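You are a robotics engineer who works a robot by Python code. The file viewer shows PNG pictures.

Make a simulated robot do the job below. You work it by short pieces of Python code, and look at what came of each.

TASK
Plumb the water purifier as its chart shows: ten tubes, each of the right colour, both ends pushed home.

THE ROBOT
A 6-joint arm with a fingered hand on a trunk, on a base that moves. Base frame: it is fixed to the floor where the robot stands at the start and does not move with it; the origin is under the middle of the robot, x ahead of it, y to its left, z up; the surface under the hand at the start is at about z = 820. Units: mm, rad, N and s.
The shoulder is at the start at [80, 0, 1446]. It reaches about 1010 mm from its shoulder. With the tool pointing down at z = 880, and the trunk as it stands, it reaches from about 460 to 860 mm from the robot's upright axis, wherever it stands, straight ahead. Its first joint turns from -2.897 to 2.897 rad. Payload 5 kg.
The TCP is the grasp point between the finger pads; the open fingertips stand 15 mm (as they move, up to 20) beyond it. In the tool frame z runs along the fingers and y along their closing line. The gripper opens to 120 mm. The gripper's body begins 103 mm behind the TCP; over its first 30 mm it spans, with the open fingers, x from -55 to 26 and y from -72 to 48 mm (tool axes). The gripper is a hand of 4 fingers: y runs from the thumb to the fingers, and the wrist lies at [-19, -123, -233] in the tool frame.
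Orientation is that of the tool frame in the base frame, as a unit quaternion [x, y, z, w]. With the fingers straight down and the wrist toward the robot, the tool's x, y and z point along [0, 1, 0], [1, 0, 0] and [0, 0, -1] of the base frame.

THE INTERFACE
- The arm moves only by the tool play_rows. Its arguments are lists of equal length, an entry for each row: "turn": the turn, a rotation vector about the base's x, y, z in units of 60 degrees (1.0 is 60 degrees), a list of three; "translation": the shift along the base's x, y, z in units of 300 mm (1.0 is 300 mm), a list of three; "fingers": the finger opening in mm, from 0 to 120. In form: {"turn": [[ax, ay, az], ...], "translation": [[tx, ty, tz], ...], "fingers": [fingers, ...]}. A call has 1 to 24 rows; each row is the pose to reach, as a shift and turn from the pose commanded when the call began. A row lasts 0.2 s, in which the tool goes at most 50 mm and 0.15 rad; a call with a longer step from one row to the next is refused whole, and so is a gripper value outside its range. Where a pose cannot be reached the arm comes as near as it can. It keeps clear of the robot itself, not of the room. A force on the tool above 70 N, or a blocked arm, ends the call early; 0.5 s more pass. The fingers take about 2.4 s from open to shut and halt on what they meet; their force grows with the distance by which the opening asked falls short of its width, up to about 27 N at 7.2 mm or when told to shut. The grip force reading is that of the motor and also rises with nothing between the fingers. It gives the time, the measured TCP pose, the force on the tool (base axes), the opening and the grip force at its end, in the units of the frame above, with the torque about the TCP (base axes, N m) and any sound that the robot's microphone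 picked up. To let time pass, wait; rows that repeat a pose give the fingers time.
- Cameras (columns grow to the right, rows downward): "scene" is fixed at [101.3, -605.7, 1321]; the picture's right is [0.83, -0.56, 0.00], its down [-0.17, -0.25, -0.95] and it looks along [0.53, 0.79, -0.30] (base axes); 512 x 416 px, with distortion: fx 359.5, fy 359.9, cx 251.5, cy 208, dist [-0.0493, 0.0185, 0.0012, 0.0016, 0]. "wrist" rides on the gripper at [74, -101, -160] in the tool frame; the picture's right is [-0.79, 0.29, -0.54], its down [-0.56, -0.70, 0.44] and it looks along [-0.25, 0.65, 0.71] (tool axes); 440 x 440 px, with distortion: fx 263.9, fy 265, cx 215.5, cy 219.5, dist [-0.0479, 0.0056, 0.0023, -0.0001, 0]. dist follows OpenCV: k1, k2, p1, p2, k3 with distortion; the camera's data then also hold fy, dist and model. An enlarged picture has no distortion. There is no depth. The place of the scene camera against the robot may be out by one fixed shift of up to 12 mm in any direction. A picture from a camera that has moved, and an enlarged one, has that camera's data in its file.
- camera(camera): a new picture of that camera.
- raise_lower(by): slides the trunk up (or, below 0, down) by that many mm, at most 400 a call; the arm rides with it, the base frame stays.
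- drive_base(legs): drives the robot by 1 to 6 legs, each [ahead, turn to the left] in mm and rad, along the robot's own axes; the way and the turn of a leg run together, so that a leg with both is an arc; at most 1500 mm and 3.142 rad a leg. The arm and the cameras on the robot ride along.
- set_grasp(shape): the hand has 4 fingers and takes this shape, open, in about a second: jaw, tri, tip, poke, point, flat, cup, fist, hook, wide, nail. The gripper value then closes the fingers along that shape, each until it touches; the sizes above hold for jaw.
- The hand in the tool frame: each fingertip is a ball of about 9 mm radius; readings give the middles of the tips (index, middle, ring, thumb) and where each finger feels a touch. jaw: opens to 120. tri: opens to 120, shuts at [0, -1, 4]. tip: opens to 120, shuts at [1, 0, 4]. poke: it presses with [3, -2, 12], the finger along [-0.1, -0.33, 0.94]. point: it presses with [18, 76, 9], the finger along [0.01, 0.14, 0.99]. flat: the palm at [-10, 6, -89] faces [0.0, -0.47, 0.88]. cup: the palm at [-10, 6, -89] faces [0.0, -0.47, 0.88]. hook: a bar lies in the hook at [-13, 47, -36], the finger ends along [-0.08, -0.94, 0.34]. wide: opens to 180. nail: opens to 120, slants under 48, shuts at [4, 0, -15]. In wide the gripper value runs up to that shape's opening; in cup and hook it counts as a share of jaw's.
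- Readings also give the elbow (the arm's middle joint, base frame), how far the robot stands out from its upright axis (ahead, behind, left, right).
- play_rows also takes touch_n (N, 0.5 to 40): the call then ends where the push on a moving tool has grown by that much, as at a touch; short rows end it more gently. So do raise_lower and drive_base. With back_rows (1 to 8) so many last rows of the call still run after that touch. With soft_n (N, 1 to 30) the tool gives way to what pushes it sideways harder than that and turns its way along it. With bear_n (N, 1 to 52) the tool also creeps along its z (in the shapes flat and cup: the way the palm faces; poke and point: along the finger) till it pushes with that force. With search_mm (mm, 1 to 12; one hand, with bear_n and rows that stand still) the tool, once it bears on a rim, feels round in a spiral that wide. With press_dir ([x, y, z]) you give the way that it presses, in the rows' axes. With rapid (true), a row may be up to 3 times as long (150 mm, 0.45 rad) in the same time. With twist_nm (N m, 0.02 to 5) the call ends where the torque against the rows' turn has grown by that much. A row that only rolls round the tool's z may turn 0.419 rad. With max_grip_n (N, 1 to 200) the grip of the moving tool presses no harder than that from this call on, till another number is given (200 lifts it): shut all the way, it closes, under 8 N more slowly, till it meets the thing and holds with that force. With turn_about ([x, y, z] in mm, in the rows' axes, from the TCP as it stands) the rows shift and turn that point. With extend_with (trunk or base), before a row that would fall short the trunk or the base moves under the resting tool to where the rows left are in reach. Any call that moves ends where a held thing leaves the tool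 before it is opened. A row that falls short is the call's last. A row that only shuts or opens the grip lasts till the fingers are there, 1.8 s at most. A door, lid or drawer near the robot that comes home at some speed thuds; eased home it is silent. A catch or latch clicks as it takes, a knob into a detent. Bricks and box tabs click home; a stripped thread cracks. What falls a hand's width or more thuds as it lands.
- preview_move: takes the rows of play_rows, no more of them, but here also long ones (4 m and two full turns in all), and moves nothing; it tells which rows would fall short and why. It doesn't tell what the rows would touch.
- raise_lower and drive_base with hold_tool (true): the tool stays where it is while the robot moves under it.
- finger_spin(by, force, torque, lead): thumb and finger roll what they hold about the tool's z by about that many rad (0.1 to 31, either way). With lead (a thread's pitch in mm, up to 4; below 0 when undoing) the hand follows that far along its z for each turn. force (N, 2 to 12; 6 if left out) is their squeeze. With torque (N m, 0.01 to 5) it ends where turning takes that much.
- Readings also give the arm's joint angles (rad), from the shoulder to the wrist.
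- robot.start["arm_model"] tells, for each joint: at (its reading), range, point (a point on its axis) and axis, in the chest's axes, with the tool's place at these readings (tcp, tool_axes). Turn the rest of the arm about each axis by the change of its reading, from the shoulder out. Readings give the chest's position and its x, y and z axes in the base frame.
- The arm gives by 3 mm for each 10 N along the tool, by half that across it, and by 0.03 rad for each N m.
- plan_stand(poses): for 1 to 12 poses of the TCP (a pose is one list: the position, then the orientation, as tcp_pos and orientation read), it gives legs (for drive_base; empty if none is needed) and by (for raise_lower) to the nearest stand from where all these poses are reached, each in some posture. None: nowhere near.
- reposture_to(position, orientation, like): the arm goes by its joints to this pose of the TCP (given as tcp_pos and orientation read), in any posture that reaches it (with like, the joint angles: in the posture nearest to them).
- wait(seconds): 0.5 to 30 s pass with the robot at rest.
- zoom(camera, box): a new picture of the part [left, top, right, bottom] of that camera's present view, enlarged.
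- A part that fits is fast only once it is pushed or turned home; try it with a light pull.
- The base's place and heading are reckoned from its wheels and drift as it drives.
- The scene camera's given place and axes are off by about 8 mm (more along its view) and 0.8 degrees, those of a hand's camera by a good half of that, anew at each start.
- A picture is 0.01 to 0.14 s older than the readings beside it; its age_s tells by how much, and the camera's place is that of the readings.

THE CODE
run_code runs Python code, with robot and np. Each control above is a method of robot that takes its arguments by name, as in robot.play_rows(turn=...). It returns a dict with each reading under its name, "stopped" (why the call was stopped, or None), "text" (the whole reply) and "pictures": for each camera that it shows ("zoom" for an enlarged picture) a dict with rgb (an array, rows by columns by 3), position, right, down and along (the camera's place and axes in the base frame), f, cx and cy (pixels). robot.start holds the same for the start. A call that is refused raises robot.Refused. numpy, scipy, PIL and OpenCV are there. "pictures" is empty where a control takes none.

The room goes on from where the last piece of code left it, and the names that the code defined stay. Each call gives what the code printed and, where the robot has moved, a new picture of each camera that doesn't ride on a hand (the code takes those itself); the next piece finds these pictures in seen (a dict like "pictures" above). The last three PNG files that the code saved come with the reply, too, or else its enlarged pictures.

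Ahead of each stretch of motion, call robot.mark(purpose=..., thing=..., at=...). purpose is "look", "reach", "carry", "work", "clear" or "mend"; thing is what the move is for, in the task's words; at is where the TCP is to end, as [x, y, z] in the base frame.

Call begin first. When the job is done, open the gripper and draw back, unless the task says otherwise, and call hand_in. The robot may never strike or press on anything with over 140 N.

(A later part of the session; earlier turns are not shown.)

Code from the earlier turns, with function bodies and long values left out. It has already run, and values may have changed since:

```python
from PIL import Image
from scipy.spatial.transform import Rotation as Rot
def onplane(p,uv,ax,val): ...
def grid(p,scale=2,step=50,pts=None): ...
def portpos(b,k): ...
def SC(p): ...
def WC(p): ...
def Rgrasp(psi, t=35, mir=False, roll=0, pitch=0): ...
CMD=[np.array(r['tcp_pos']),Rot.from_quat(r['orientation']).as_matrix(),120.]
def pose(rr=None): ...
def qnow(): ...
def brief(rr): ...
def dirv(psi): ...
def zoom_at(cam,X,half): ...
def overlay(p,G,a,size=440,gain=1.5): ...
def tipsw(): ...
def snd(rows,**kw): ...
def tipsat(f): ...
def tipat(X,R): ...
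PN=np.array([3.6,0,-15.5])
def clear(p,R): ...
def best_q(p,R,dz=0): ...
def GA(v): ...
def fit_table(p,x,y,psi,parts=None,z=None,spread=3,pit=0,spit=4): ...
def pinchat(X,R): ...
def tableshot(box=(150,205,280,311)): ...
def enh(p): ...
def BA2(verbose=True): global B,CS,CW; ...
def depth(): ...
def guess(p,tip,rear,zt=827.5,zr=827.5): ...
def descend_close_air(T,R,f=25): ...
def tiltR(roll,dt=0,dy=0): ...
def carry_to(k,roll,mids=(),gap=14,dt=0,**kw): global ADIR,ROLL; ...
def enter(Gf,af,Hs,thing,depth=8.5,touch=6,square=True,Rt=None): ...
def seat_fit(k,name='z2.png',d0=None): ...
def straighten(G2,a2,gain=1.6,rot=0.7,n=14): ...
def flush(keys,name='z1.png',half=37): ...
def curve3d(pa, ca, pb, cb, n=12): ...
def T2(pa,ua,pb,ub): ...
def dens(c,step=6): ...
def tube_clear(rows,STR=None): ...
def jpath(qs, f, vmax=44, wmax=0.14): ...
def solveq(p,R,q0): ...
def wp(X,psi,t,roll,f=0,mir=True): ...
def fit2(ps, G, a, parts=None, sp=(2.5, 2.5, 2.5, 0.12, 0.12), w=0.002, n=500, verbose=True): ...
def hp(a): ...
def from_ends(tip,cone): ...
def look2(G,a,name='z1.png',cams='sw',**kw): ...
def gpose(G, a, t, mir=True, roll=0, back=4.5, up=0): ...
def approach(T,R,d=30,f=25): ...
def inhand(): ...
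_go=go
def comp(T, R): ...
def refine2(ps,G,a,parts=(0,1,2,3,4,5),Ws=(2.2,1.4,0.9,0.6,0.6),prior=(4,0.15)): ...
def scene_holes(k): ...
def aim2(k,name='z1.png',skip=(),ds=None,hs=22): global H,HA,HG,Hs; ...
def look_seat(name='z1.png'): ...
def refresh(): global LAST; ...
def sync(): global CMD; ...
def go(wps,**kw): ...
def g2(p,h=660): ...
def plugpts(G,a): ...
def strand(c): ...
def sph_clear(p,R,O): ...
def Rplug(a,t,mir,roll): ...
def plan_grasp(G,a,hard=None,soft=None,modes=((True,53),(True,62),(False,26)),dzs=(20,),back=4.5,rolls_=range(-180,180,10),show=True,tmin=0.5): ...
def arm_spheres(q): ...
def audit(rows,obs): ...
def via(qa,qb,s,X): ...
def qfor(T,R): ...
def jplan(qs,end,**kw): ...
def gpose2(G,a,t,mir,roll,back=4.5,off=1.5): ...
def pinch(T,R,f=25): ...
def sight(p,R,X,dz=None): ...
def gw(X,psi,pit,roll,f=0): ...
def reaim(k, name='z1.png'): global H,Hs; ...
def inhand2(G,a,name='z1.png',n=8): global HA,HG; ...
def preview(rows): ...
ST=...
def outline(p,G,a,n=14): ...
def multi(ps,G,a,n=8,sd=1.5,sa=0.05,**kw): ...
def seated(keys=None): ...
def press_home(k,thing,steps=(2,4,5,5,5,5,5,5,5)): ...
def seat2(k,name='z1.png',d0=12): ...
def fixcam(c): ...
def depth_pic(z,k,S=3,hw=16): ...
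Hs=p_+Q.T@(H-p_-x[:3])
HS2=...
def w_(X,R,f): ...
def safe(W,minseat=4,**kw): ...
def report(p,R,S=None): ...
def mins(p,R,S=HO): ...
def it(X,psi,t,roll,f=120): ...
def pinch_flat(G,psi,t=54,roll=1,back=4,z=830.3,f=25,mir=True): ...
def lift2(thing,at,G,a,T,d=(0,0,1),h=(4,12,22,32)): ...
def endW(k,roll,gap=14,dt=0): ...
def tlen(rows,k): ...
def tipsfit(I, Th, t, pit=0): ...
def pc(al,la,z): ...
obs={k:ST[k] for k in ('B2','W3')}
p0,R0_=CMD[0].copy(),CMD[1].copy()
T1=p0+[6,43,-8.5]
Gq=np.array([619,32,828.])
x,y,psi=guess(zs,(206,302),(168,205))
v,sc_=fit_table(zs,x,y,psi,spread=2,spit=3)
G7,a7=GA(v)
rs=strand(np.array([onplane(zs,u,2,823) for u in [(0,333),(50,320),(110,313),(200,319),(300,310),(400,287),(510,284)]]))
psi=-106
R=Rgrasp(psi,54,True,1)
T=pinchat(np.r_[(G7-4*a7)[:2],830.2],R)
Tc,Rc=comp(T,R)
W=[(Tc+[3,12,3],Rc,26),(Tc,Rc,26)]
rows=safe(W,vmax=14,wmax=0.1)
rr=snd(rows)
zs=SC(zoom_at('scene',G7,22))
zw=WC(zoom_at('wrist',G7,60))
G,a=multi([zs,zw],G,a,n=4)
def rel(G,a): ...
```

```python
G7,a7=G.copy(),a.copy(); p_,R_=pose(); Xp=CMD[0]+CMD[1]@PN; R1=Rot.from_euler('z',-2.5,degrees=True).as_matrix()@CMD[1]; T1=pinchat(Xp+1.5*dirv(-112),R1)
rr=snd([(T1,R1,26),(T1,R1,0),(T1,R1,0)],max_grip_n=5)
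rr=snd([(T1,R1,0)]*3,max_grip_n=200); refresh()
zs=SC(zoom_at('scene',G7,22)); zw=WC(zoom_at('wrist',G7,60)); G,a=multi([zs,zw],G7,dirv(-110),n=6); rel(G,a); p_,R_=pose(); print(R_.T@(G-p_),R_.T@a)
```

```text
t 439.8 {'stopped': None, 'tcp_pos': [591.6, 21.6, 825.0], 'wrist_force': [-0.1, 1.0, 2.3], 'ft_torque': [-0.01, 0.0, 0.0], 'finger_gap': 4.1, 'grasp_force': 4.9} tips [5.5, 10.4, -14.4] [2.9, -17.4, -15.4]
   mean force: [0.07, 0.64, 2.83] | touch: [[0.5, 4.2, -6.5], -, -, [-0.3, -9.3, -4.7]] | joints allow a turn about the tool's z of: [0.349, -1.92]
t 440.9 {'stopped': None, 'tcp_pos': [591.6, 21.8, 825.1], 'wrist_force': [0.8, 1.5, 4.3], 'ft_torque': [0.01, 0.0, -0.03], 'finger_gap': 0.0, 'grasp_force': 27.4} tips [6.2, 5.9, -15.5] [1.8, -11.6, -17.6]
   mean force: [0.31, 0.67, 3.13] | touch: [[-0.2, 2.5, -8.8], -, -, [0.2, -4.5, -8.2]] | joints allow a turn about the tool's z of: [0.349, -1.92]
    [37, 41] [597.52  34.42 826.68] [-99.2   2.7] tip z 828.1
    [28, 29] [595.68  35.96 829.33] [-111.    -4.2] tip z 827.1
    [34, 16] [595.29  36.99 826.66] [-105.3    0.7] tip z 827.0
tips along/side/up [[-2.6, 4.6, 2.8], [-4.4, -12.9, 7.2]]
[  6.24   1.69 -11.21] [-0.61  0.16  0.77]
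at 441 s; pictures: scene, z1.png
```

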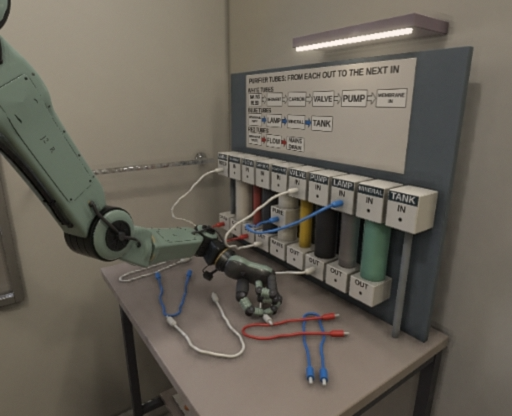

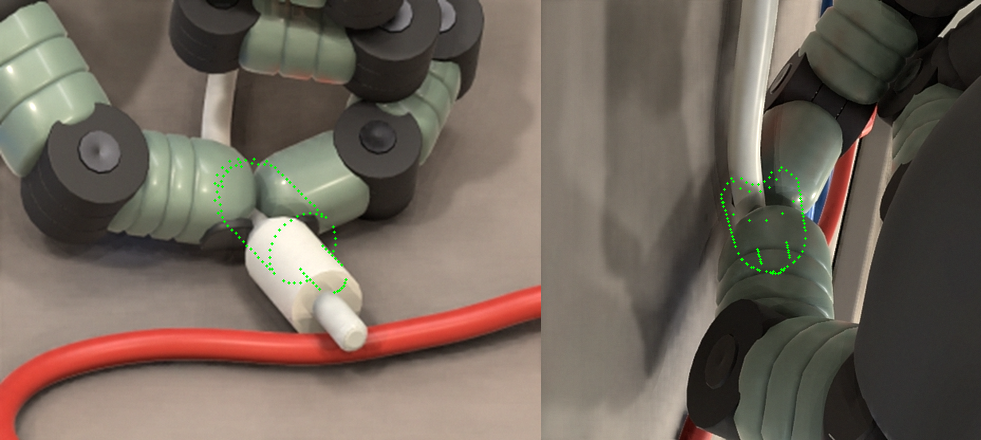

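```python
p0,R0_=CMD[0].copy(),CMD[1].copy(); u=dirv(-106); T1=p0-17*u+[0,0,0.8]
robot.mark(purpose='mend',thing='white tube from PUMP OUT: regrip its plug on the sleeve',at=p0.tolist())
rr=snd([(p0-3*u+[0,0,4],R0_,0),(p0-11*u+[0,0,4],R0_,0),(T1,R0_,0),(T1,R0_,26)]); refresh(); print(tipsw())
Gq=G7+1*u; zs=SC(zoom_at('scene',Gq,22)); grid(zs,2).save('a.png')
v,sc_=fit_table(zs,Gq[0],Gq[1],-108,spread=4,spit=3); print(v,sc_); G7,a7=GA(v); overlay(zs,G7,a7).save('z1.png'); rel(G7,a7)
```

```text
t 442.7 {'stopped': None, 'tcp_pos': [596.6, 36.1, 823.4], 'wrist_force': [0.4, -0.2, 0.0], 'ft_torque': [-0.01, 0.01, 0.02], 'finger_gap': 27.4, 'grasp_force': 0.0} tips [3.5, 22.6, -13.9] [3.2, -23.8, -17.4]
   joints allow a turn about the tool's z of: [0.349, -1.92]
[[622.01  42.84 829.73]
 [578.8   60.07 830.96]]
[ 593.29   17.28 -111.11   -3.49] 0.558893976250655
tips along/side/up [[-34.2, 17.6, -0.8], [-34.8, -28.9, 0.4]]
at 443 s; pictures: scene, a.png, z1.png
```

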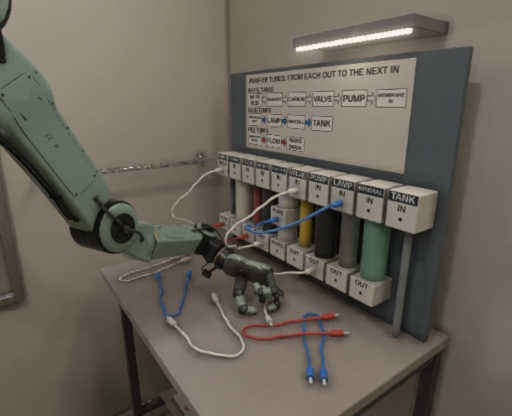

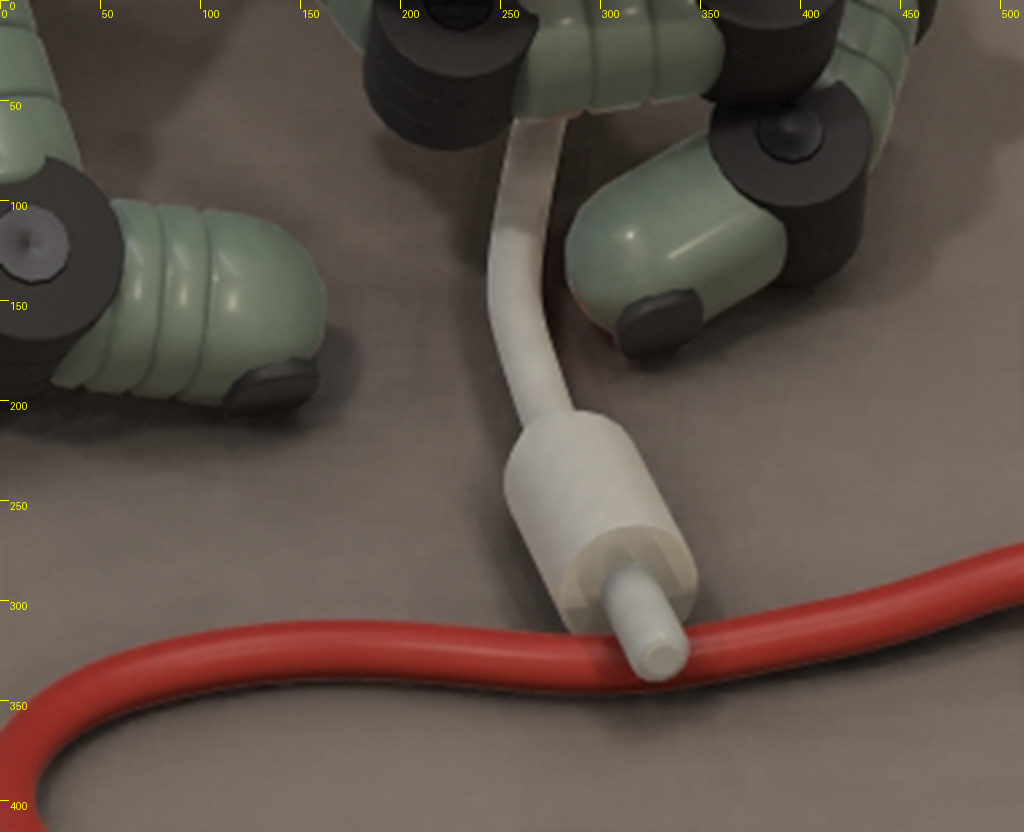

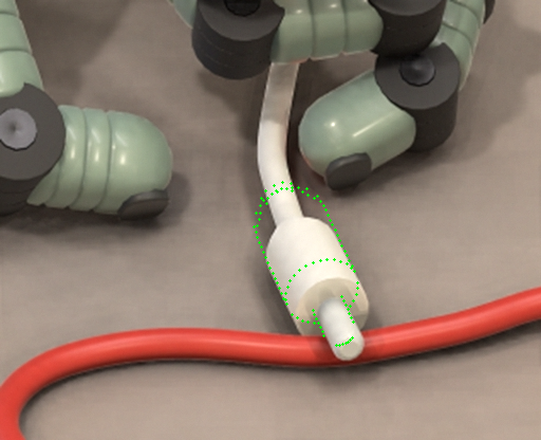

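```python
x,y,psi=guess(zs,(330,327),(275,212),zt=830); print(x,y,psi)
v,sc_=fit_table(zs,x,y,psi,spread=2,spit=4,pit=2); print(v,sc_); G7,a7=GA(v); print(G7)
zw=WC(zoom_at('wrist',G7,60)); G7,a7=multi([zs,zw],G7,a7,n=4)
rs=strand(np.array([onplane(zs,u,2,823) for u in [(5,410),(15,365),(60,338),(160,325),(300,331),(400,317),(510,285)]])); print(rs[::3,:2].round(0)); obs['red']=rs
for psi in (-116,-111,-106):
    R=Rgrasp(psi,54,True,1); T=pinchat(np.r_[(G7-1.5*a7)[:2],830.2],R)
    print(round(psi),[(k,np.round(sph_clear(T,R,o))) for k,o in obs.items()],best_q(T,R,20),(T+HS2[[0,1,2,5],:3]@R.T)[:,:2].round(0).tolist())
```

```text
590.8131283593718 11.170444254588006 -113.01130032204983
[ 590.44   10.5  -111.4     0.8 ] 0.8284752254991828
[590.44  10.5  827.61]
    [143, 29] [591.46  11.99 826.84] [-111.1   -0.3] tip z 826.7
    [144, 28] [591.46  12.   826.84] [-111.    -0.3] tip z 826.7
    [143, 28] [591.46  12.   826.83] [-111.1   -0.3] tip z 826.7
[[513.   5.]
 [523.  16.]
 [538.  19.]
 [552.  13.]
 [564.   4.]
 [576.  -6.]
 [589. -12.]
 [603. -17.]
 [618. -19.]]
-116 [('B2', array([44., 15.])), ('W3', array([-25.,  16.])), ('seat', array([44., 27.])), ('W4', array([29., 18.])), ('red', array([8., 5.]))] ([-0.43, 0.42, 0.86, -1.08, -1.55, 0.74], 0.46) [[612.0, 3.0], [572.0, 24.0], [630.0, 5.0], [555.0, 35.0]]
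-111 [('B2', array([49., 15.])), ('W3', array([-15.,  16.])), ('seat', array([48., 27.])), ('W4', array([22., 18.])), ('red', array([5., 5.]))] ([-0.44, 0.36, 0.95, -1.1, -1.49, 0.67], 0.51) [[613.0, 5.0], [571.0, 23.0], [631.0, 9.0], [553.0, 32.0]]
-106 [('B2', array([53., 15.])), ('W3', array([-3., 16.])), ('seat', array([53., 27.])), ('W4', array([23., 18.])), ('red', array([2., 5.]))] ([-0.44, 0.3, 1.04, -1.11, -1.43, 0.61], 0.57) [[614.0, 7.0], [570.0, 21.0], [631.0, 12.0], [552.0, 28.0]]
at 443 s; pictures: z1.png
```

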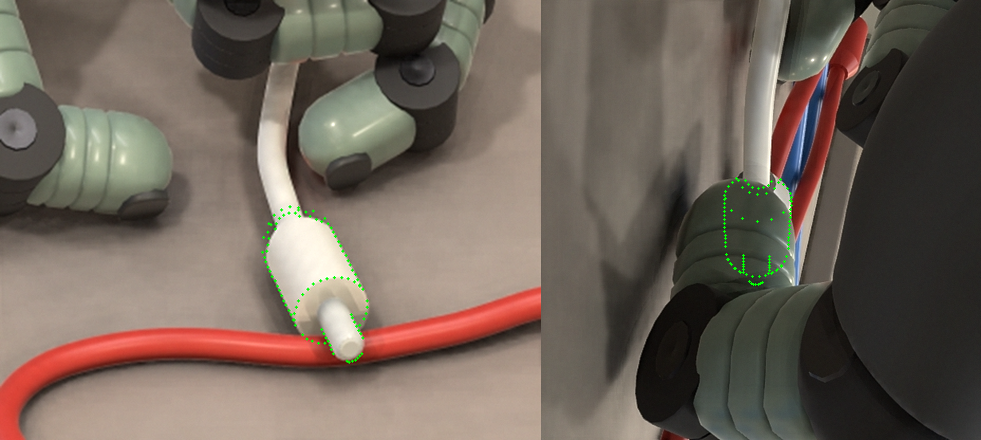

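```python
G7=np.array([590.6,10.8,827.5]); a7=dirv(-111.2); R=Rgrasp(-111,54,True,0.5); T=pinchat(np.r_[(G7-1.5*a7)[:2],830.3],R)
robot.mark(purpose='reach',thing='white tube from PUMP OUT: free plug',at=T.tolist())
Tc,Rc=comp(T,R)
W=[(Tc-16*a7+[0,0,1.5],Rc,26),(Tc,Rc,26)]; rows=safe(W,vmax=12,wmax=0.1); rr=snd(rows); refresh(); print(tipsw())
zs=SC(zoom_at('scene',G7,22)); zw=WC(zoom_at('wrist',G7,60)); G,a=multi([zs,zw],G7,a7,n=6); rel(G,a)
```

```text
rows 6 ik True joint margin 0.50 max dq 0.03 q [-0.43  0.36  0.96 -1.09 -1.49  0.66] clear table/board/wall [  2.  74. 390.]
seated plugs 48.3 board 73.9
t 444.5 {'stopped': None, 'tcp_pos': [584.7, -1.9, 825.2], 'wrist_force': [0.1, 0.1, 0.0], 'ft_torque': [0.04, -0.01, 0.03], 'finger_gap': 26.8, 'grasp_force': 0.0} tips [3.5, 22.6, -13.9] [2.4, -23.5, -15.7]
   joints allow a turn about the tool's z of: [0.349, -1.92]
[[611.1    4.05 829.73]
 [568.24  21.11 831.08]]
    [144, 100] [591.21  10.75 826.29] [-112.7    3.5] tip z 828.1
    [142, 101] [591.21  10.74 826.28] [-112.7    3.5] tip z 828.1
    [143, 98] [591.21  10.72 826.28] [-112.7    3.5] tip z 828.1
tips along/side/up [[-1.3, 20.9, 3.5], [-0.4, -25.2, 4.8]]
at 444 s; pictures: scene, z1.png
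```

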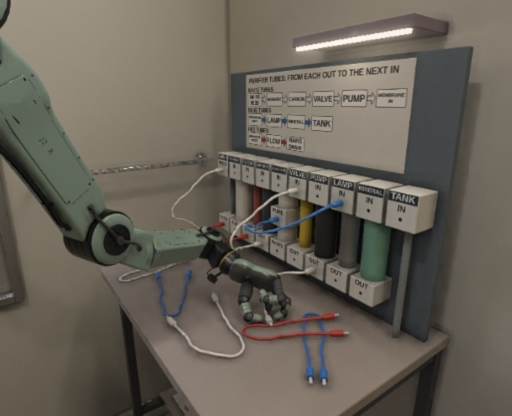

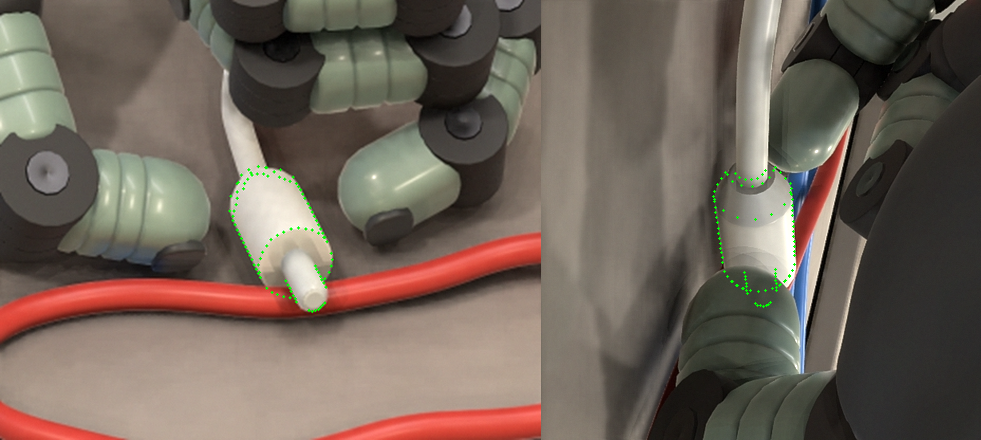

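```python
G7,a7=G.copy(),a.copy(); e2=np.cross([0,0,1],a7); T1=CMD[0]+1.7*e2+[0,0,-0.8]; R1=CMD[1]
rr=snd([(T1,R1,26),(T1,R1,0),(T1,R1,0)],max_grip_n=5)
if rr['finger_gap']>6.5:
    rr=snd([(T1,R1,0)]*3,max_grip_n=200)
refresh(); zs=SC(zoom_at('scene',G7,22)); zw=WC(zoom_at('wrist',G7,60)); G,a=multi([zs,zw],G7,a7,n=6); rel(G,a); p_,R_=pose(); print(R_.T@(G-p_),R_.T@a)
```

```text
t 446.1 {'stopped': None, 'tcp_pos': [586.3, -2.6, 824.5], 'wrist_force': [0.3, 1.1, 2.8], 'ft_torque': [0.04, 0.02, -0.01], 'finger_gap': 10.0, 'grasp_force': 4.9} tips [5.7, 12.0, -14.8] [3.4, -17.5, -16.8]
   mean force: [0.45, -0.76, 2.42] | touch: [[6.2, 7.0, -10.9], -, -, [4.4, -9.4, -15.0]] | joints allow a turn about the tool's z of: [0.349, -1.92]
t 446.9 {'stopped': None, 'tcp_pos': [586.4, -1.8, 824.7], 'wrist_force': [-1.6, 0.5, 3.8], 'ft_torque': [0.04, -0.06, 0.01], 'finger_gap': 5.8, 'grasp_force': 27.2} tips [4.7, 12.2, -14.2] [2.4, -15.9, -16.3]
   mean force: [0.22, -0.09, 3.85] | touch: [[2.1, 4.4, -7.9], -, -, [0.3, -9.1, -8.5]] | joints allow a turn about the tool's z of: [0.349, -1.92]
    [99, 53] [589.92  10.02 827.42] [-112.1    3.9] tip z 829.5
    [98, 53] [589.92  10.02 827.42] [-112.1    3.9] tip z 829.5
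    [98, 53] [589.92  10.02 827.42] [-112.1    3.9] tip z 829.5
tips along/side/up [[-3.4, 13.1, 2.6], [-2.9, -15.0, 5.4]]
[  4.56  -1.03 -10.25] [-0.64 -0.02  0.77]
at 447 s; pictures: scene, z1.png
```

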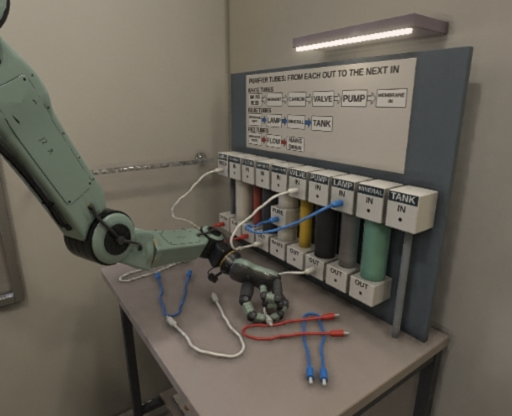

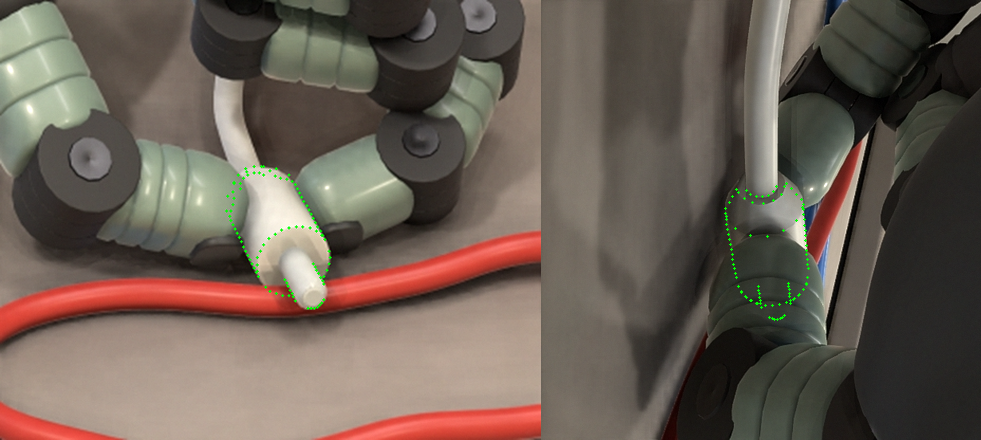

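```python
p_,R_=pose(); HG=R_.T@(G-p_); HA=R_.T@a
robot.mark(purpose='carry',thing='white tube from PUMP OUT: plug to MEMBRANE IN',at=[712,186,1106])
CMD=[CMD[0],CMD[1],0]
rr=go([(CMD[0]+[0,1,10],CMD[1],0),gw((570,5,860),-103,0,0)],vmax=20,wmax=0.1,force=True); sync(); p_,R_=pose()
G,a=inhand2(p_+R_@HG,R_@HA); inhand()
```

```text
rows 5 ik True joint margin 0.51 max dq 0.16 q [-0.42  0.16  1.38 -1.03 -1.43  0.42] clear table/board/wall [  8.  80. 424.]
t 448.4 {'stopped': None, 'tcp_pos': [568.1, -5.4, 858.2], 'wrist_force': [-0.2, -0.8, 0.2], 'ft_torque': [0.02, 0.02, 0.0], 'finger_gap': 5.5, 'grasp_force': 12.5} tips [4.7, 11.1, -13.9] [2.9, -16.8, -16.7]
   touch: [[2.6, 5.0, -11.8], -, -, [2.4, -10.0, -9.9]] | joints allow a turn about the tool's z of: [1.047, -2.269]
settled by [ 2.02  0.36 -2.28]
    [115, 68] [  5.87  -2.15 -10.8 ] [48.9  -1.26]
    [115, 68] [  5.87  -2.15 -10.8 ] [48.91 -1.26]
    [115, 68] [  5.87  -2.16 -10.8 ] [48.9  -1.26]
in hand [  5.87  -2.15 -10.8 ] t 48.9 yaw -1.3
at 449 s; pictures: scene, z1.png
```

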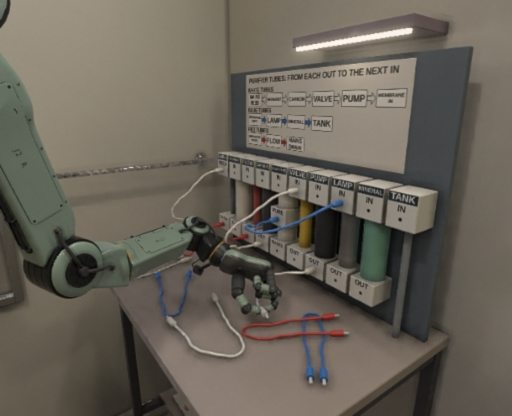

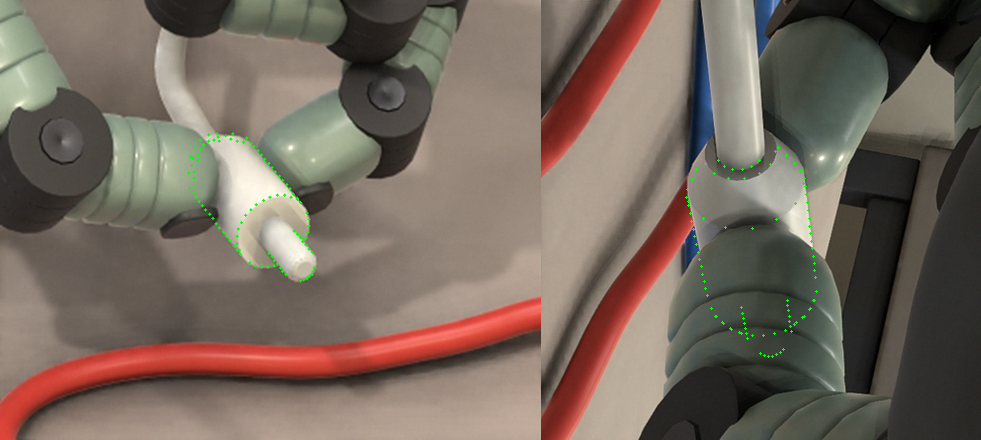

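```python
zs=SC(zoom_at('scene',np.array([585,-10,825]),26)); grid(zs,2).save('a.png')
im=zs['rgb'].astype(float); red=(im[...,0]>1.9*im[...,1])&(im[...,0]>70)
pts=[]
for u in range(10,512,25):
    vs=np.where(red[:,u])[0]
    if len(vs):
        seg=np.split(vs,np.where(np.diff(vs)>2)[0]+1); s0=seg[0]
        if 12<len(s0)<45: pts.append(onplane(zs,(u,s0.mean()),2,823))
print(np.array(pts)[:,:2].round(1))
print(tipsw(), pose()[0]+pose()[1]@HG)
```

```text
[[531.8  18.5]
 [539.3  18.6]
 [545.9  17.2]
 [552.1  15.2]
 [557.8  12.5]
 [563.1   9.1]
 [568.    5.2]
 [572.8   1.2]
 [577.6  -2.7]
 [583.   -5.9]
 [588.9  -8.4]
 [595.3 -10.5]
 [601.8 -12.4]
 [608.4 -14.1]
 [615.5 -15.3]
 [623.  -16.2]
 [629.8 -18. ]
 [635.9 -20.6]
 [641.7 -23.5]
 [647.4 -26.7]
 [653.4 -29.4]]
[[583.69   6.   861.29]
 [556.55  12.64 864.27]] [570.4    7.08 858.31]
at 449 s; pictures: a.png
```

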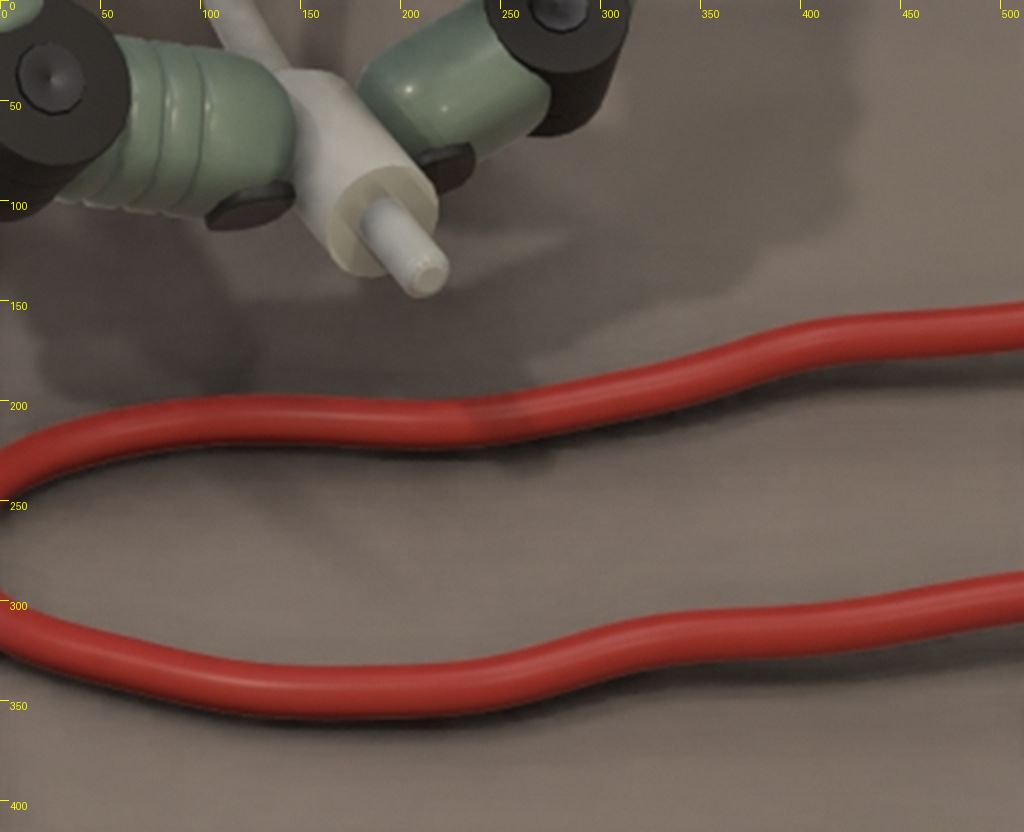

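```python
robot.mark(purpose='mend',thing='white tube from PUMP OUT: seat its plug deeper in the pinch',at=[586,-22,829])
Gn=np.r_[np.array([589,-8.4])+1*dirv(-105)[:2],834.3]
w=gw(Gn,-105,0,0); Tc,Rc=comp(w[0],w[1])
rr=_go([(Tc+[0,0,5],Rc,0),(Tc,Rc,0)],vmax=14,quiet=True); brief(rr); refresh(); print(tipsw(),pose()[0]+pose()[1]@HG)
rr=snd([(Tc-[0,0,z],Rc,0) for z in (0.8,2.5,4.5,6,6)],max_grip_n=1.5); refresh(); print(tipsw())
zs=SC(zoom_at('scene',Gn,22)); zw=WC(zoom_at('wrist',Gn,50)); G,a=multi([zs,zw],Gn-[0,0,1],dirv(-105),n=6); rel(G,a); p_,R_=pose(); print(R_.T@(G-p_),R_.T@a)
```

```text
t 450.4 {'stopped': None, 'tcp_pos': [587.8, -23.9, 831.0], 'wrist_force': [0.4, 0.0, -0.2], 'ft_torque': [-0.04, -0.02, -0.02], 'finger_gap': 5.6, 'grasp_force': 12.3} tips [4.7, 11.1, -13.9] [2.9, -16.8, -16.7]
   touch: [[3.4, 5.1, -10.7], -, -, [2.4, -10.0, -11.8]] | joints allow a turn about the tool's z of: [0.698, -2.094]
[[602.1  -12.04 837.08]
 [575.19  -4.65 840.39]] [588.83 -10.48 834.21]
t 451.8 {'stopped': None, 'tcp_pos': [586.5, -22.0, 828.9], 'wrist_force': [-0.5, -0.5, 5.7], 'ft_torque': [0.05, -0.04, -0.02], 'finger_gap': 6.6, 'grasp_force': 1.8} tips [4.7, 11.1, -13.9] [2.9, -16.8, -16.7]
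   touch: [[4.7, 5.1, -12.3], -, -, [4.7, -9.7, -14.0]] | joints allow a turn about the tool's z of: [0.698, -2.094]
[[602.05 -11.14 833.13]
 [575.13  -3.77 836.35]]
    [101, 43] [589.81  -9.23 829.8 ] [-103.1    0.4] tip z 830.0
    [71, 29] [588.34  -8.93 832.04] [-104.1    2.4] tip z 833.3
    [68, 30] [588.27  -8.85 832.2 ] [-104.7    3.2] tip z 833.9
tips along/side/up [[-0.9, 12.4, 3.3], [-1.9, -15.5, 6.6]]
[  6.56  -1.25 -10.96] [-0.66  0.01  0.75]
at 452 s; pictures: scene, z1.png
```

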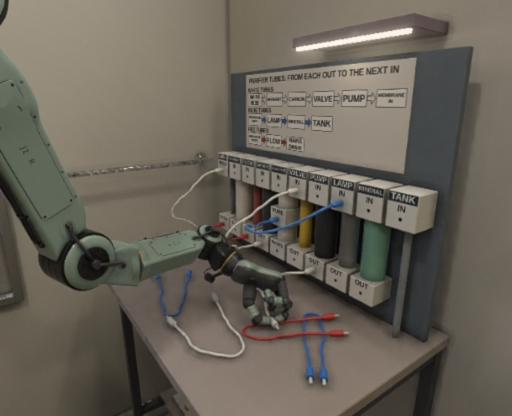

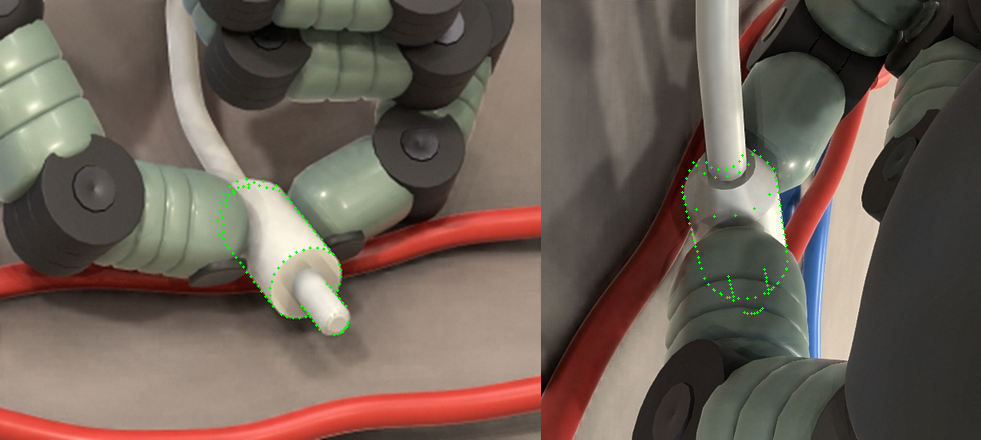

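```python
zs=SC(zoom_at('scene',Gn,18)); zw=WC(zoom_at('wrist',Gn,37))
grid(zs,2).save('a.png'); Image.fromarray(enh(zw)).resize((880,880),Image.BICUBIC).save('b.png')
G,a=fit2([zs,zw],np.array([589,-10,831.]),dirv(-104),sp=(2.5,1.5,2,0.05,0.08),n=1200); G,a=multi([zs,zw],G,a,n=10,sd=1.5); rel(G,a); print(R_.T@(G-p_),R_.T@a)
```

```text
plug G [589.11  -9.76 830.41] heading -102.3 pitch 0.3 scores [0.72, 0.59]
    [92, 53] [589.71  -9.18 829.88] [-102.7    0.2] tip z 830.0
    [92, 53] [589.72  -9.17 829.87] [-102.7    0.2] tip z 830.0
    [92, 50] [589.71  -9.19 829.88] [-102.7    0.2] tip z 830.0
tips along/side/up [[-0.8, 12.5, 3.3], [-2.0, -15.4, 6.5]]
[  6.52  -1.35 -11.03] [-0.66  0.01  0.75]
at 452 s; pictures: a.png, b.png, z1.png
```

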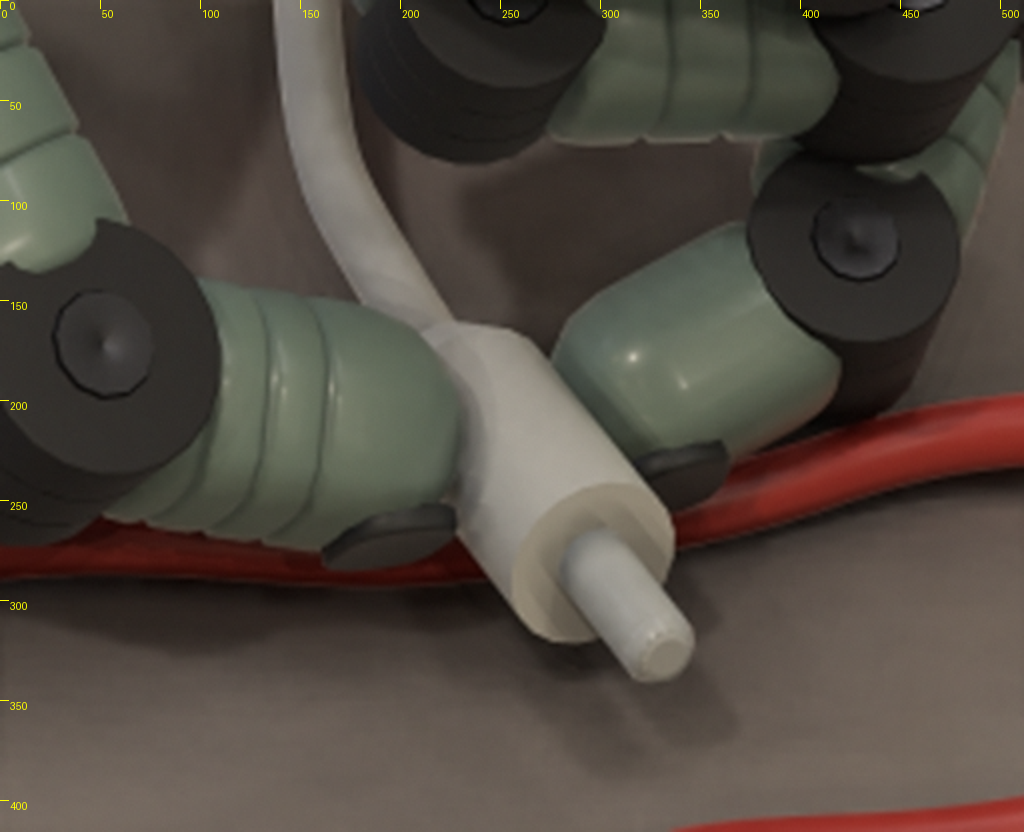

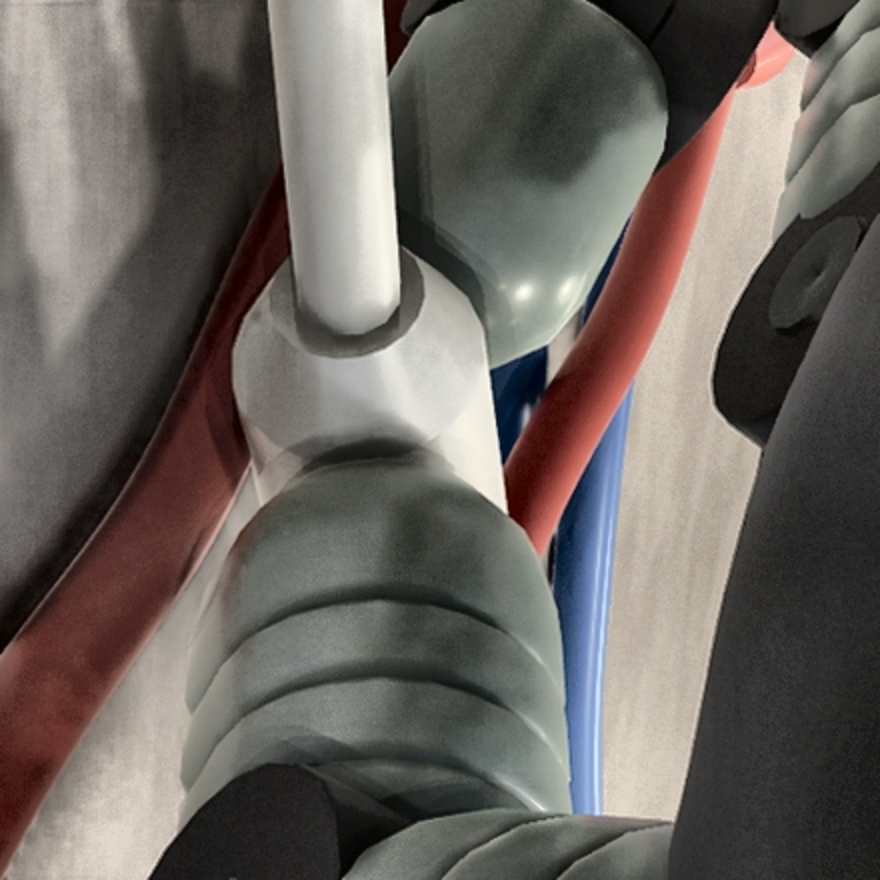

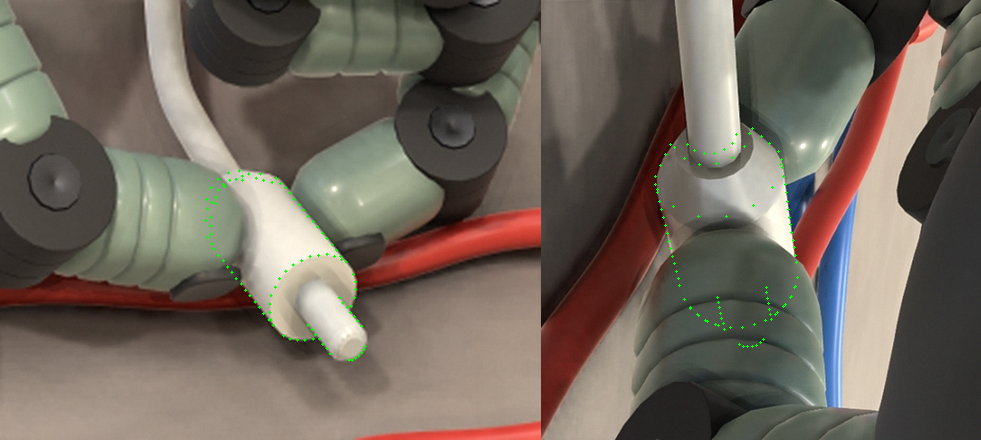

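```python
Xp=CMD[0]+CMD[1]@PN; R1=Rot.from_rotvec(np.radians(3)*dirv(-104)).as_matrix()@CMD[1]; T1=pinchat(Xp+[0,0,1.0],R1)
print((T1+tipsat(14)@R1.T).round(1))
rr=snd([(CMD[0],CMD[1],15),(T1,R1,15)]); refresh(); print(tipsw())
zs=SC(zoom_at('scene',Gn,18)); zw=WC(zoom_at('wrist',Gn,40))
G,a=fit2([zs,zw],np.array([589,-11,832.]),dirv(-104),sp=(3,2,2,0.08,0.15),n=1200); G,a=multi([zs,zw],G,a,n=6,sd=1.5); rel(G,a); p_,R_=pose(); print(R_.T@(G-p_),R_.T@a)
```

```text
[[607.7 -11.6 834.2]
 [573.6  -4.1 833.8]]
t 453.5 {'stopped': None, 'tcp_pos': [586.1, -21.6, 828.8], 'wrist_force': [0.3, 0.0, -0.4], 'ft_torque': [0.02, -0.03, -0.01], 'finger_gap': 15.6, 'grasp_force': 0.1} tips [3.8, 18.1, -15.0] [3.5, -18.2, -16.4]
   joints allow a turn about the tool's z of: [0.698, -2.269]
[[611.27 -11.22 835.06]
 [576.14  -1.97 834.52]]
plug G [592.2  -10.99 832.96] heading -103.6 pitch 6.0 scores [0.81, 0.48]
    [121, 23] [593.3   -9.34 831.57] [-103.1    6.3] tip z 834.9
    [60, 81] [595.69 -10.96 831.55] [-102.3    6.1] tip z 834.7
    [103, 34] [591.77 -10.17 833.44] [-101.3    3.9] tip z 835.5
tips along/side/up [[-1.8, 17.9, 3.7], [-2.9, -18.4, 3.3]]
[  4.25   0.04 -11.5 ] [-0.74  0.01  0.67]
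at 454 s; pictures: scene, z1.png
```

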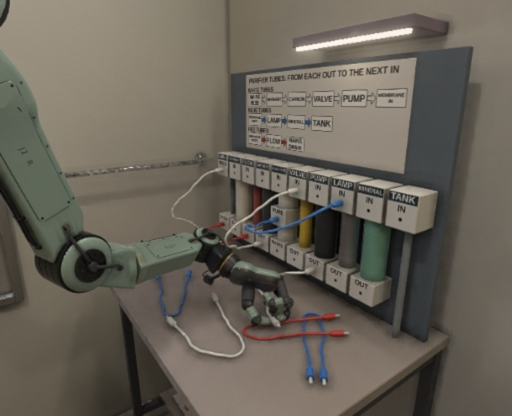

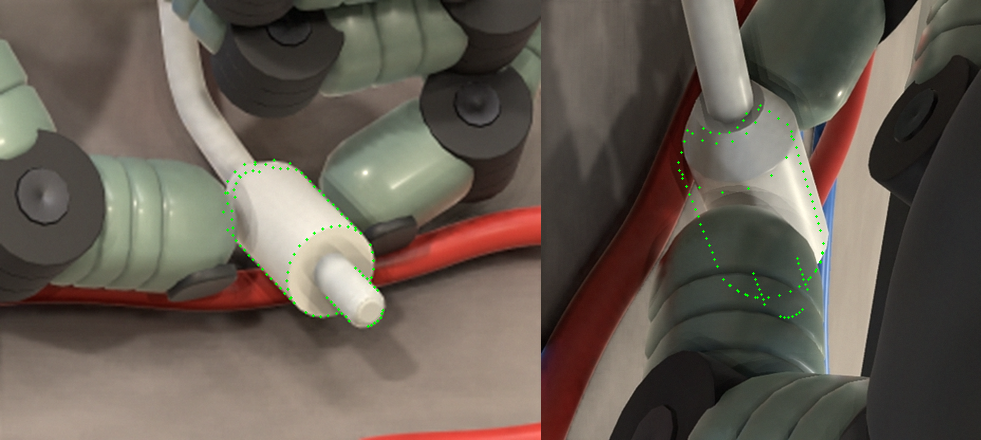

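```python
G7,a7=G.copy(),a.copy(); e2=np.cross([0,0,1],dirv(-103)); Xp=CMD[0]+CMD[1]@PN
R1=Rot.from_rotvec(-np.radians(7)*e2).as_matrix()@CMD[1]; print('t world',np.degrees(np.arccos(-R1[2,2])))
T1=pinchat(Xp+[0,0,-2.0]+1.0*e2+0.7*dirv(-103),R1); print(sph_clear(T1,R1,obs['W4']),clear(T1,R1))
rr=snd([(T1,R1,15),(T1,R1,0),(T1,R1,0)],max_grip_n=5)
assert rr['finger_gap']>6.5
rr=snd([(T1,R1,0)]*2,max_grip_n=200)
robot.mark(purpose='carry',thing='white tube from PUMP OUT: plug to MEMBRANE IN',at=[712,186,1106])
rr=snd([(T1+np.array([-0.5,0.2,1])*s,R1,0) for s in (4,12,22,28)]); sync(); p_,R_=pose()
G,a=inhand2(p_+R_@np.array([3.5,-1.5,-12.5]),R_@np.array([-0.63,0,0.777])); inhand()
```

```text
t world 55.97675673481984
(np.float64(11.88909609246448), 18) (np.float64(0.8151790838967372), np.float64(88.50335299042439), np.float64(447.71256727708385))
t 454.7 {'stopped': None, 'tcp_pos': [588.4, -24.6, 828.6], 'wrist_force': [0.4, -0.6, 2.5], 'ft_torque': [0.01, -0.02, -0.02], 'finger_gap': 10.6, 'grasp_force': 5.5} tips [5.1, 14.7, -13.9] [1.5, -14.6, -16.4]
   mean force: [0.79, -0.08, 2.98] | touch: [[5.1, 8.0, -13.8], -, -, [2.7, -7.2, -16.0]] | joints allow a turn about the tool's z of: [0.524, -2.094]
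t 455.6 {'stopped': None, 'tcp_pos': [588.2, -24.5, 828.6], 'wrist_force': [1.1, -0.7, 3.5], 'ft_torque': [0.03, -0.03, 0.01], 'finger_gap': 8.9, 'grasp_force': 26.9} tips [5.1, 14.7, -13.9] [2.0, -14.0, -16.9]
   mean force: [1.12, -0.34, 2.82] | touch: [[1.5, 8.1, -9.4], -, -, [-0.2, -6.5, -9.7]] | joints allow a turn about the tool's z of: [0.524, -2.094]
t 456.8 {'stopped': None, 'tcp_pos': [574.3, -18.9, 855.4], 'wrist_force': [0.1, 0.1, 0.1], 'ft_torque': [-0.02, 0.03, -0.01], 'finger_gap': 8.7, 'grasp_force': 26.9} tips [5.0, 14.2, -14.2] [2.0, -14.0, -16.9]
   touch: [[0.6, 8.7, -8.8], -, -, [-0.2, -7.4, -10.4]] | joints allow a turn about the tool's z of: [0.698, -2.269]
    [111, 78] [  3.32   0.96 -11.72] [48.87  0.37]
    [111, 74] [  3.33   0.96 -11.73] [48.9   0.41]
    [111, 74] [  3.33   0.96 -11.72] [48.88  0.39]
in hand [  3.32   0.96 -11.72] t 48.9 yaw 0.4
at 457 s; pictures: scene, z1.png
```

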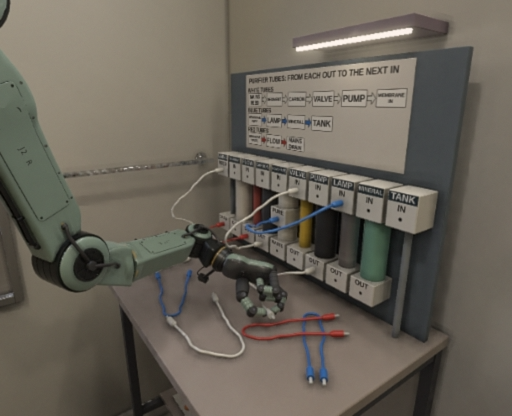

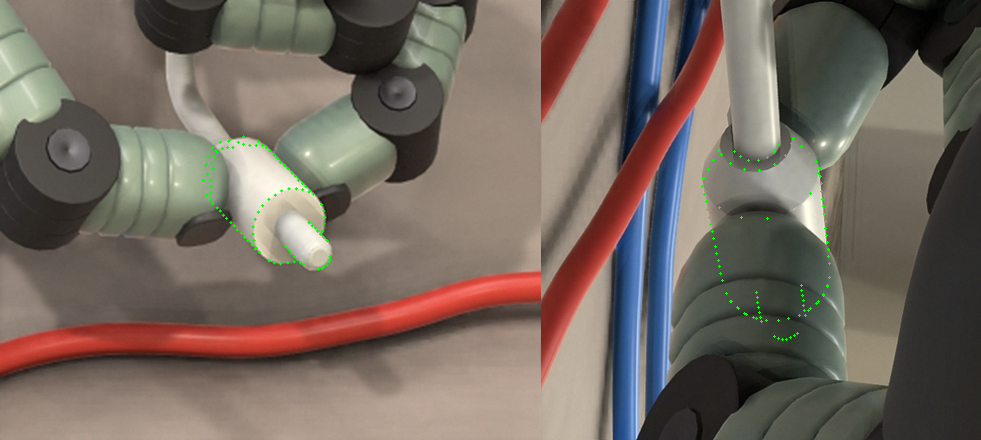

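```python
ROLL=-48; ADIR=np.array([1.,0,0]); obs={k:ST[k] for k in ('B2','W3')}; obs['seat']=seated()
H=portpos(B,'U4'); Ri=tiltR(-48); print('home',clear(tipat(H+[14.5,0,0],Ri),Ri))
W=[gw((530,8,890),-86,0,-4),gw((502,35,950),-68,0,-14),gw((505,72,1025),-46,0,-28),gw((555,130,1100),-20,0,-42),gw((640,175,1120),-4,0,-48)]+endW('U4',-48)
rows=safe(W,vmax=30,wmax=0.13); audit(rows,obs); print(tlen(rows,'L6'))
rr=go(W,vmax=30,wmax=0.13); sync()
Gf,af=aim2('U4')
Image.fromarray(tableshot((190,130,370,300))).save('b.png')
```

```text
home (np.float64(250.0235310785779), np.float64(-2.501417582391241), np.float64(342.36302958797205))
rows 21 ik True joint margin 0.17 max dq 0.17 q [-0.43  0.51  1.72 -0.25 -1.62 -1.82] clear table/board/wall [ 33.  26. 342.]
seated plugs 48.9 board 24.6
audit (mm,row,part) {'B2': (3, 4, 12), 'W3': (22, 0, 16), 'seat': (49, 20, 5)} forearm low 959
283.7198856073377
rows 21 ik True joint margin 0.17 max dq 0.17 q [-0.43  0.51  1.72 -0.25 -1.62 -1.82] clear table/board/wall [ 33.  26. 342.]
t 461.3 {'stopped': None, 'tcp_pos': [718.3, 176.8, 1106.7], 'wrist_force': [-1.4, 0.0, 0.4], 'ft_torque': [-0.02, -0.04, 0.0], 'finger_gap': 8.2, 'grasp_force': 27.1} tips [5.0, 14.2, -14.2] [2.0, -14.0, -16.9]
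   touch: [[1.2, 7.3, -9.1], -, -, [-0.9, -6.0, -8.4]] | joints allow a turn about the tool's z of: [4.189, -1.571]
settled by [ 0.37 -0.99  1.32]
holes [('L1', 1.08, [0.2, 0.1]), ('L4', 0.78, [-0.6, 0.1]), ('U6', 1.39, [0.1, 0.1]), ('L5', 1.17, [0.3, -0.2])] fix [0.38 0.39 0.15] [0.02 0.13 0.06] sd [0.8  0.61 0.25]
scene holes [('U3', 0.94, [-0.0, 0.0, 0.0]), ('U4', 0.9, [-0.0, 0.1, 0.1])]
    [126, 60] tip-hole [-13.49   0.58   2.84] axis deg [4.96 3.5 ]
    [126, 60] tip-hole [-13.49   0.58   2.85] axis deg [4.96 3.51]
    [127, 25] tip-hole [-12.36   1.97   2.51] axis deg [4.75 3.93]
    [127, 24] tip-hole [-12.39   1.94   2.53] axis deg [4.73 3.99]
in hand [  4.06   0.58 -11.11] t 42.9 yaw 0.8
at 461 s; pictures: scene, z1.png, b.png
```

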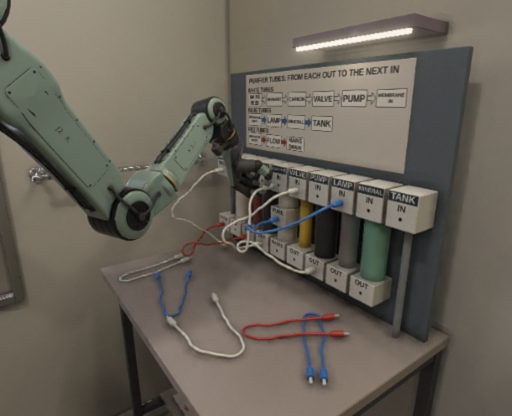

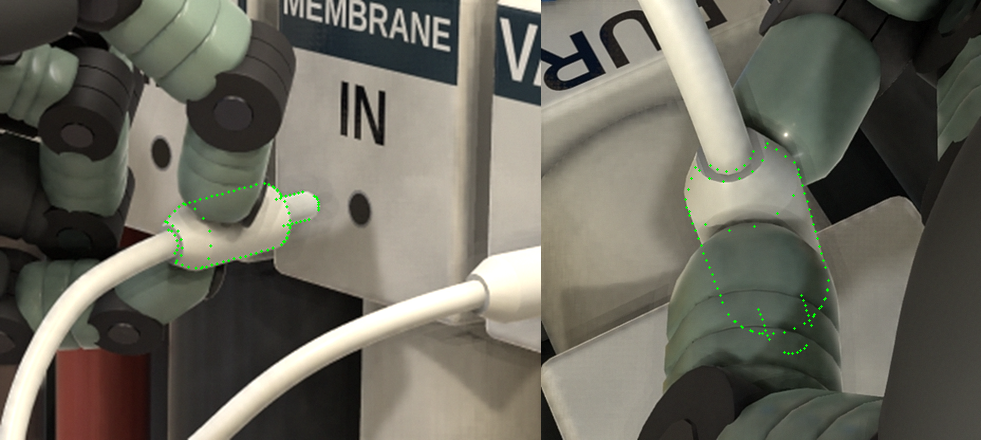

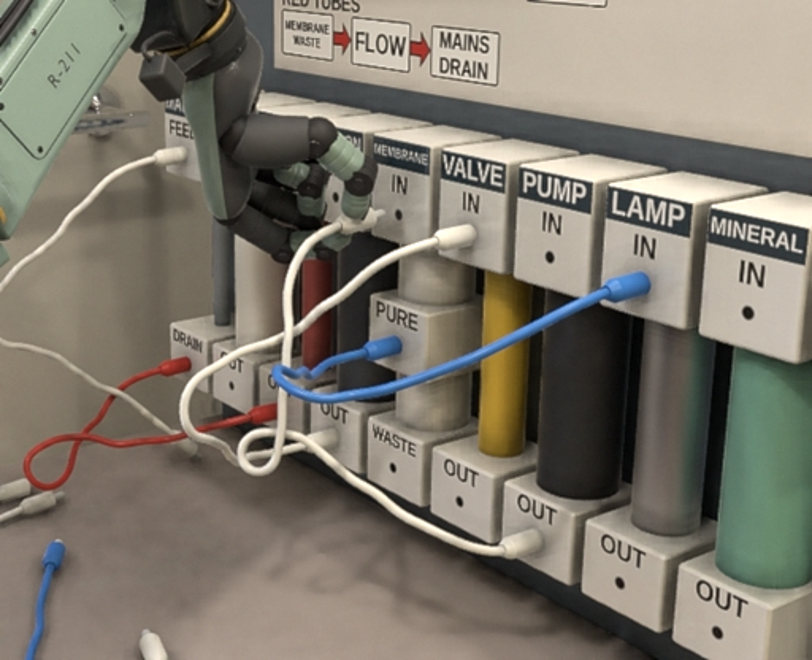

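```python
def enter2(Gf,af,Hs,thing,dep=7,touch=5.5,frac=1.0):
    p_,R_=pose(); tip=Gf+30*af; d=Hs-tip
    Q=Rot.from_rotvec(np.cross(af,[1,0,0])*frac).as_matrix()
    R1=Q@CMD[1]; p0=CMD[0]+(CMD[1]-R1)@(HG+30*HA)+d*[0,1,1]
    cl=clear(p0+[d[0]+dep,0,0],R1); print('clearance at entry',np.round(cl,1),'home',np.round(clear(p0+[d[0]+14.5,0,0],R1),1),'seated',sph_clear(p0+[d[0]+14.5,0,0],R1,seated()))
    if cl[1]<-1.5: raise RuntimeError('hand would touch the board')
    robot.mark(purpose='work',thing=thing,at=(p0+[d[0]+14,0,0]).tolist())
    xs=np.linspace(max(d[0]-5,d[0]*0.4),d[0]+dep,6)
    rr=snd([(p0+[x,0,0],R1,0) for x in xs],touch_n=touch)
    refresh(); p_,R_=pose(); print('depth by hand %.1f'%depth(),'tip-hole',p_+R_@(HG+30*HA)-Hs); return rr
rr=enter2(Gf,af,Hs,'white tube: plug into MEMBRANE IN'); look_seat()
```

```text
clearance at entry [252.2   0.2 339.5] home [252.2  -7.3 339.5] seated (np.float64(45.07879920131255), 5)
t 463.1 {'stopped': None, 'tcp_pos': [735.4, 177.0, 1105.2], 'wrist_force': [-3.7, -1.4, -1.4], 'ft_torque': [0.01, 0.01, 0.04], 'finger_gap': 7.8, 'grasp_force': 27.4} tips [5.0, 14.2, -14.2] [2.0, -14.0, -16.9]
   touch: [[0.7, 7.7, -8.4], -, -, [-0.8, -7.2, -8.3]] | joints allow a turn about the tool's z of: [4.014, -1.92]
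depth by hand 5.5 tip-hole [5.45 1.25 0.39]
at 463 s; pictures: scene, z1.png
```

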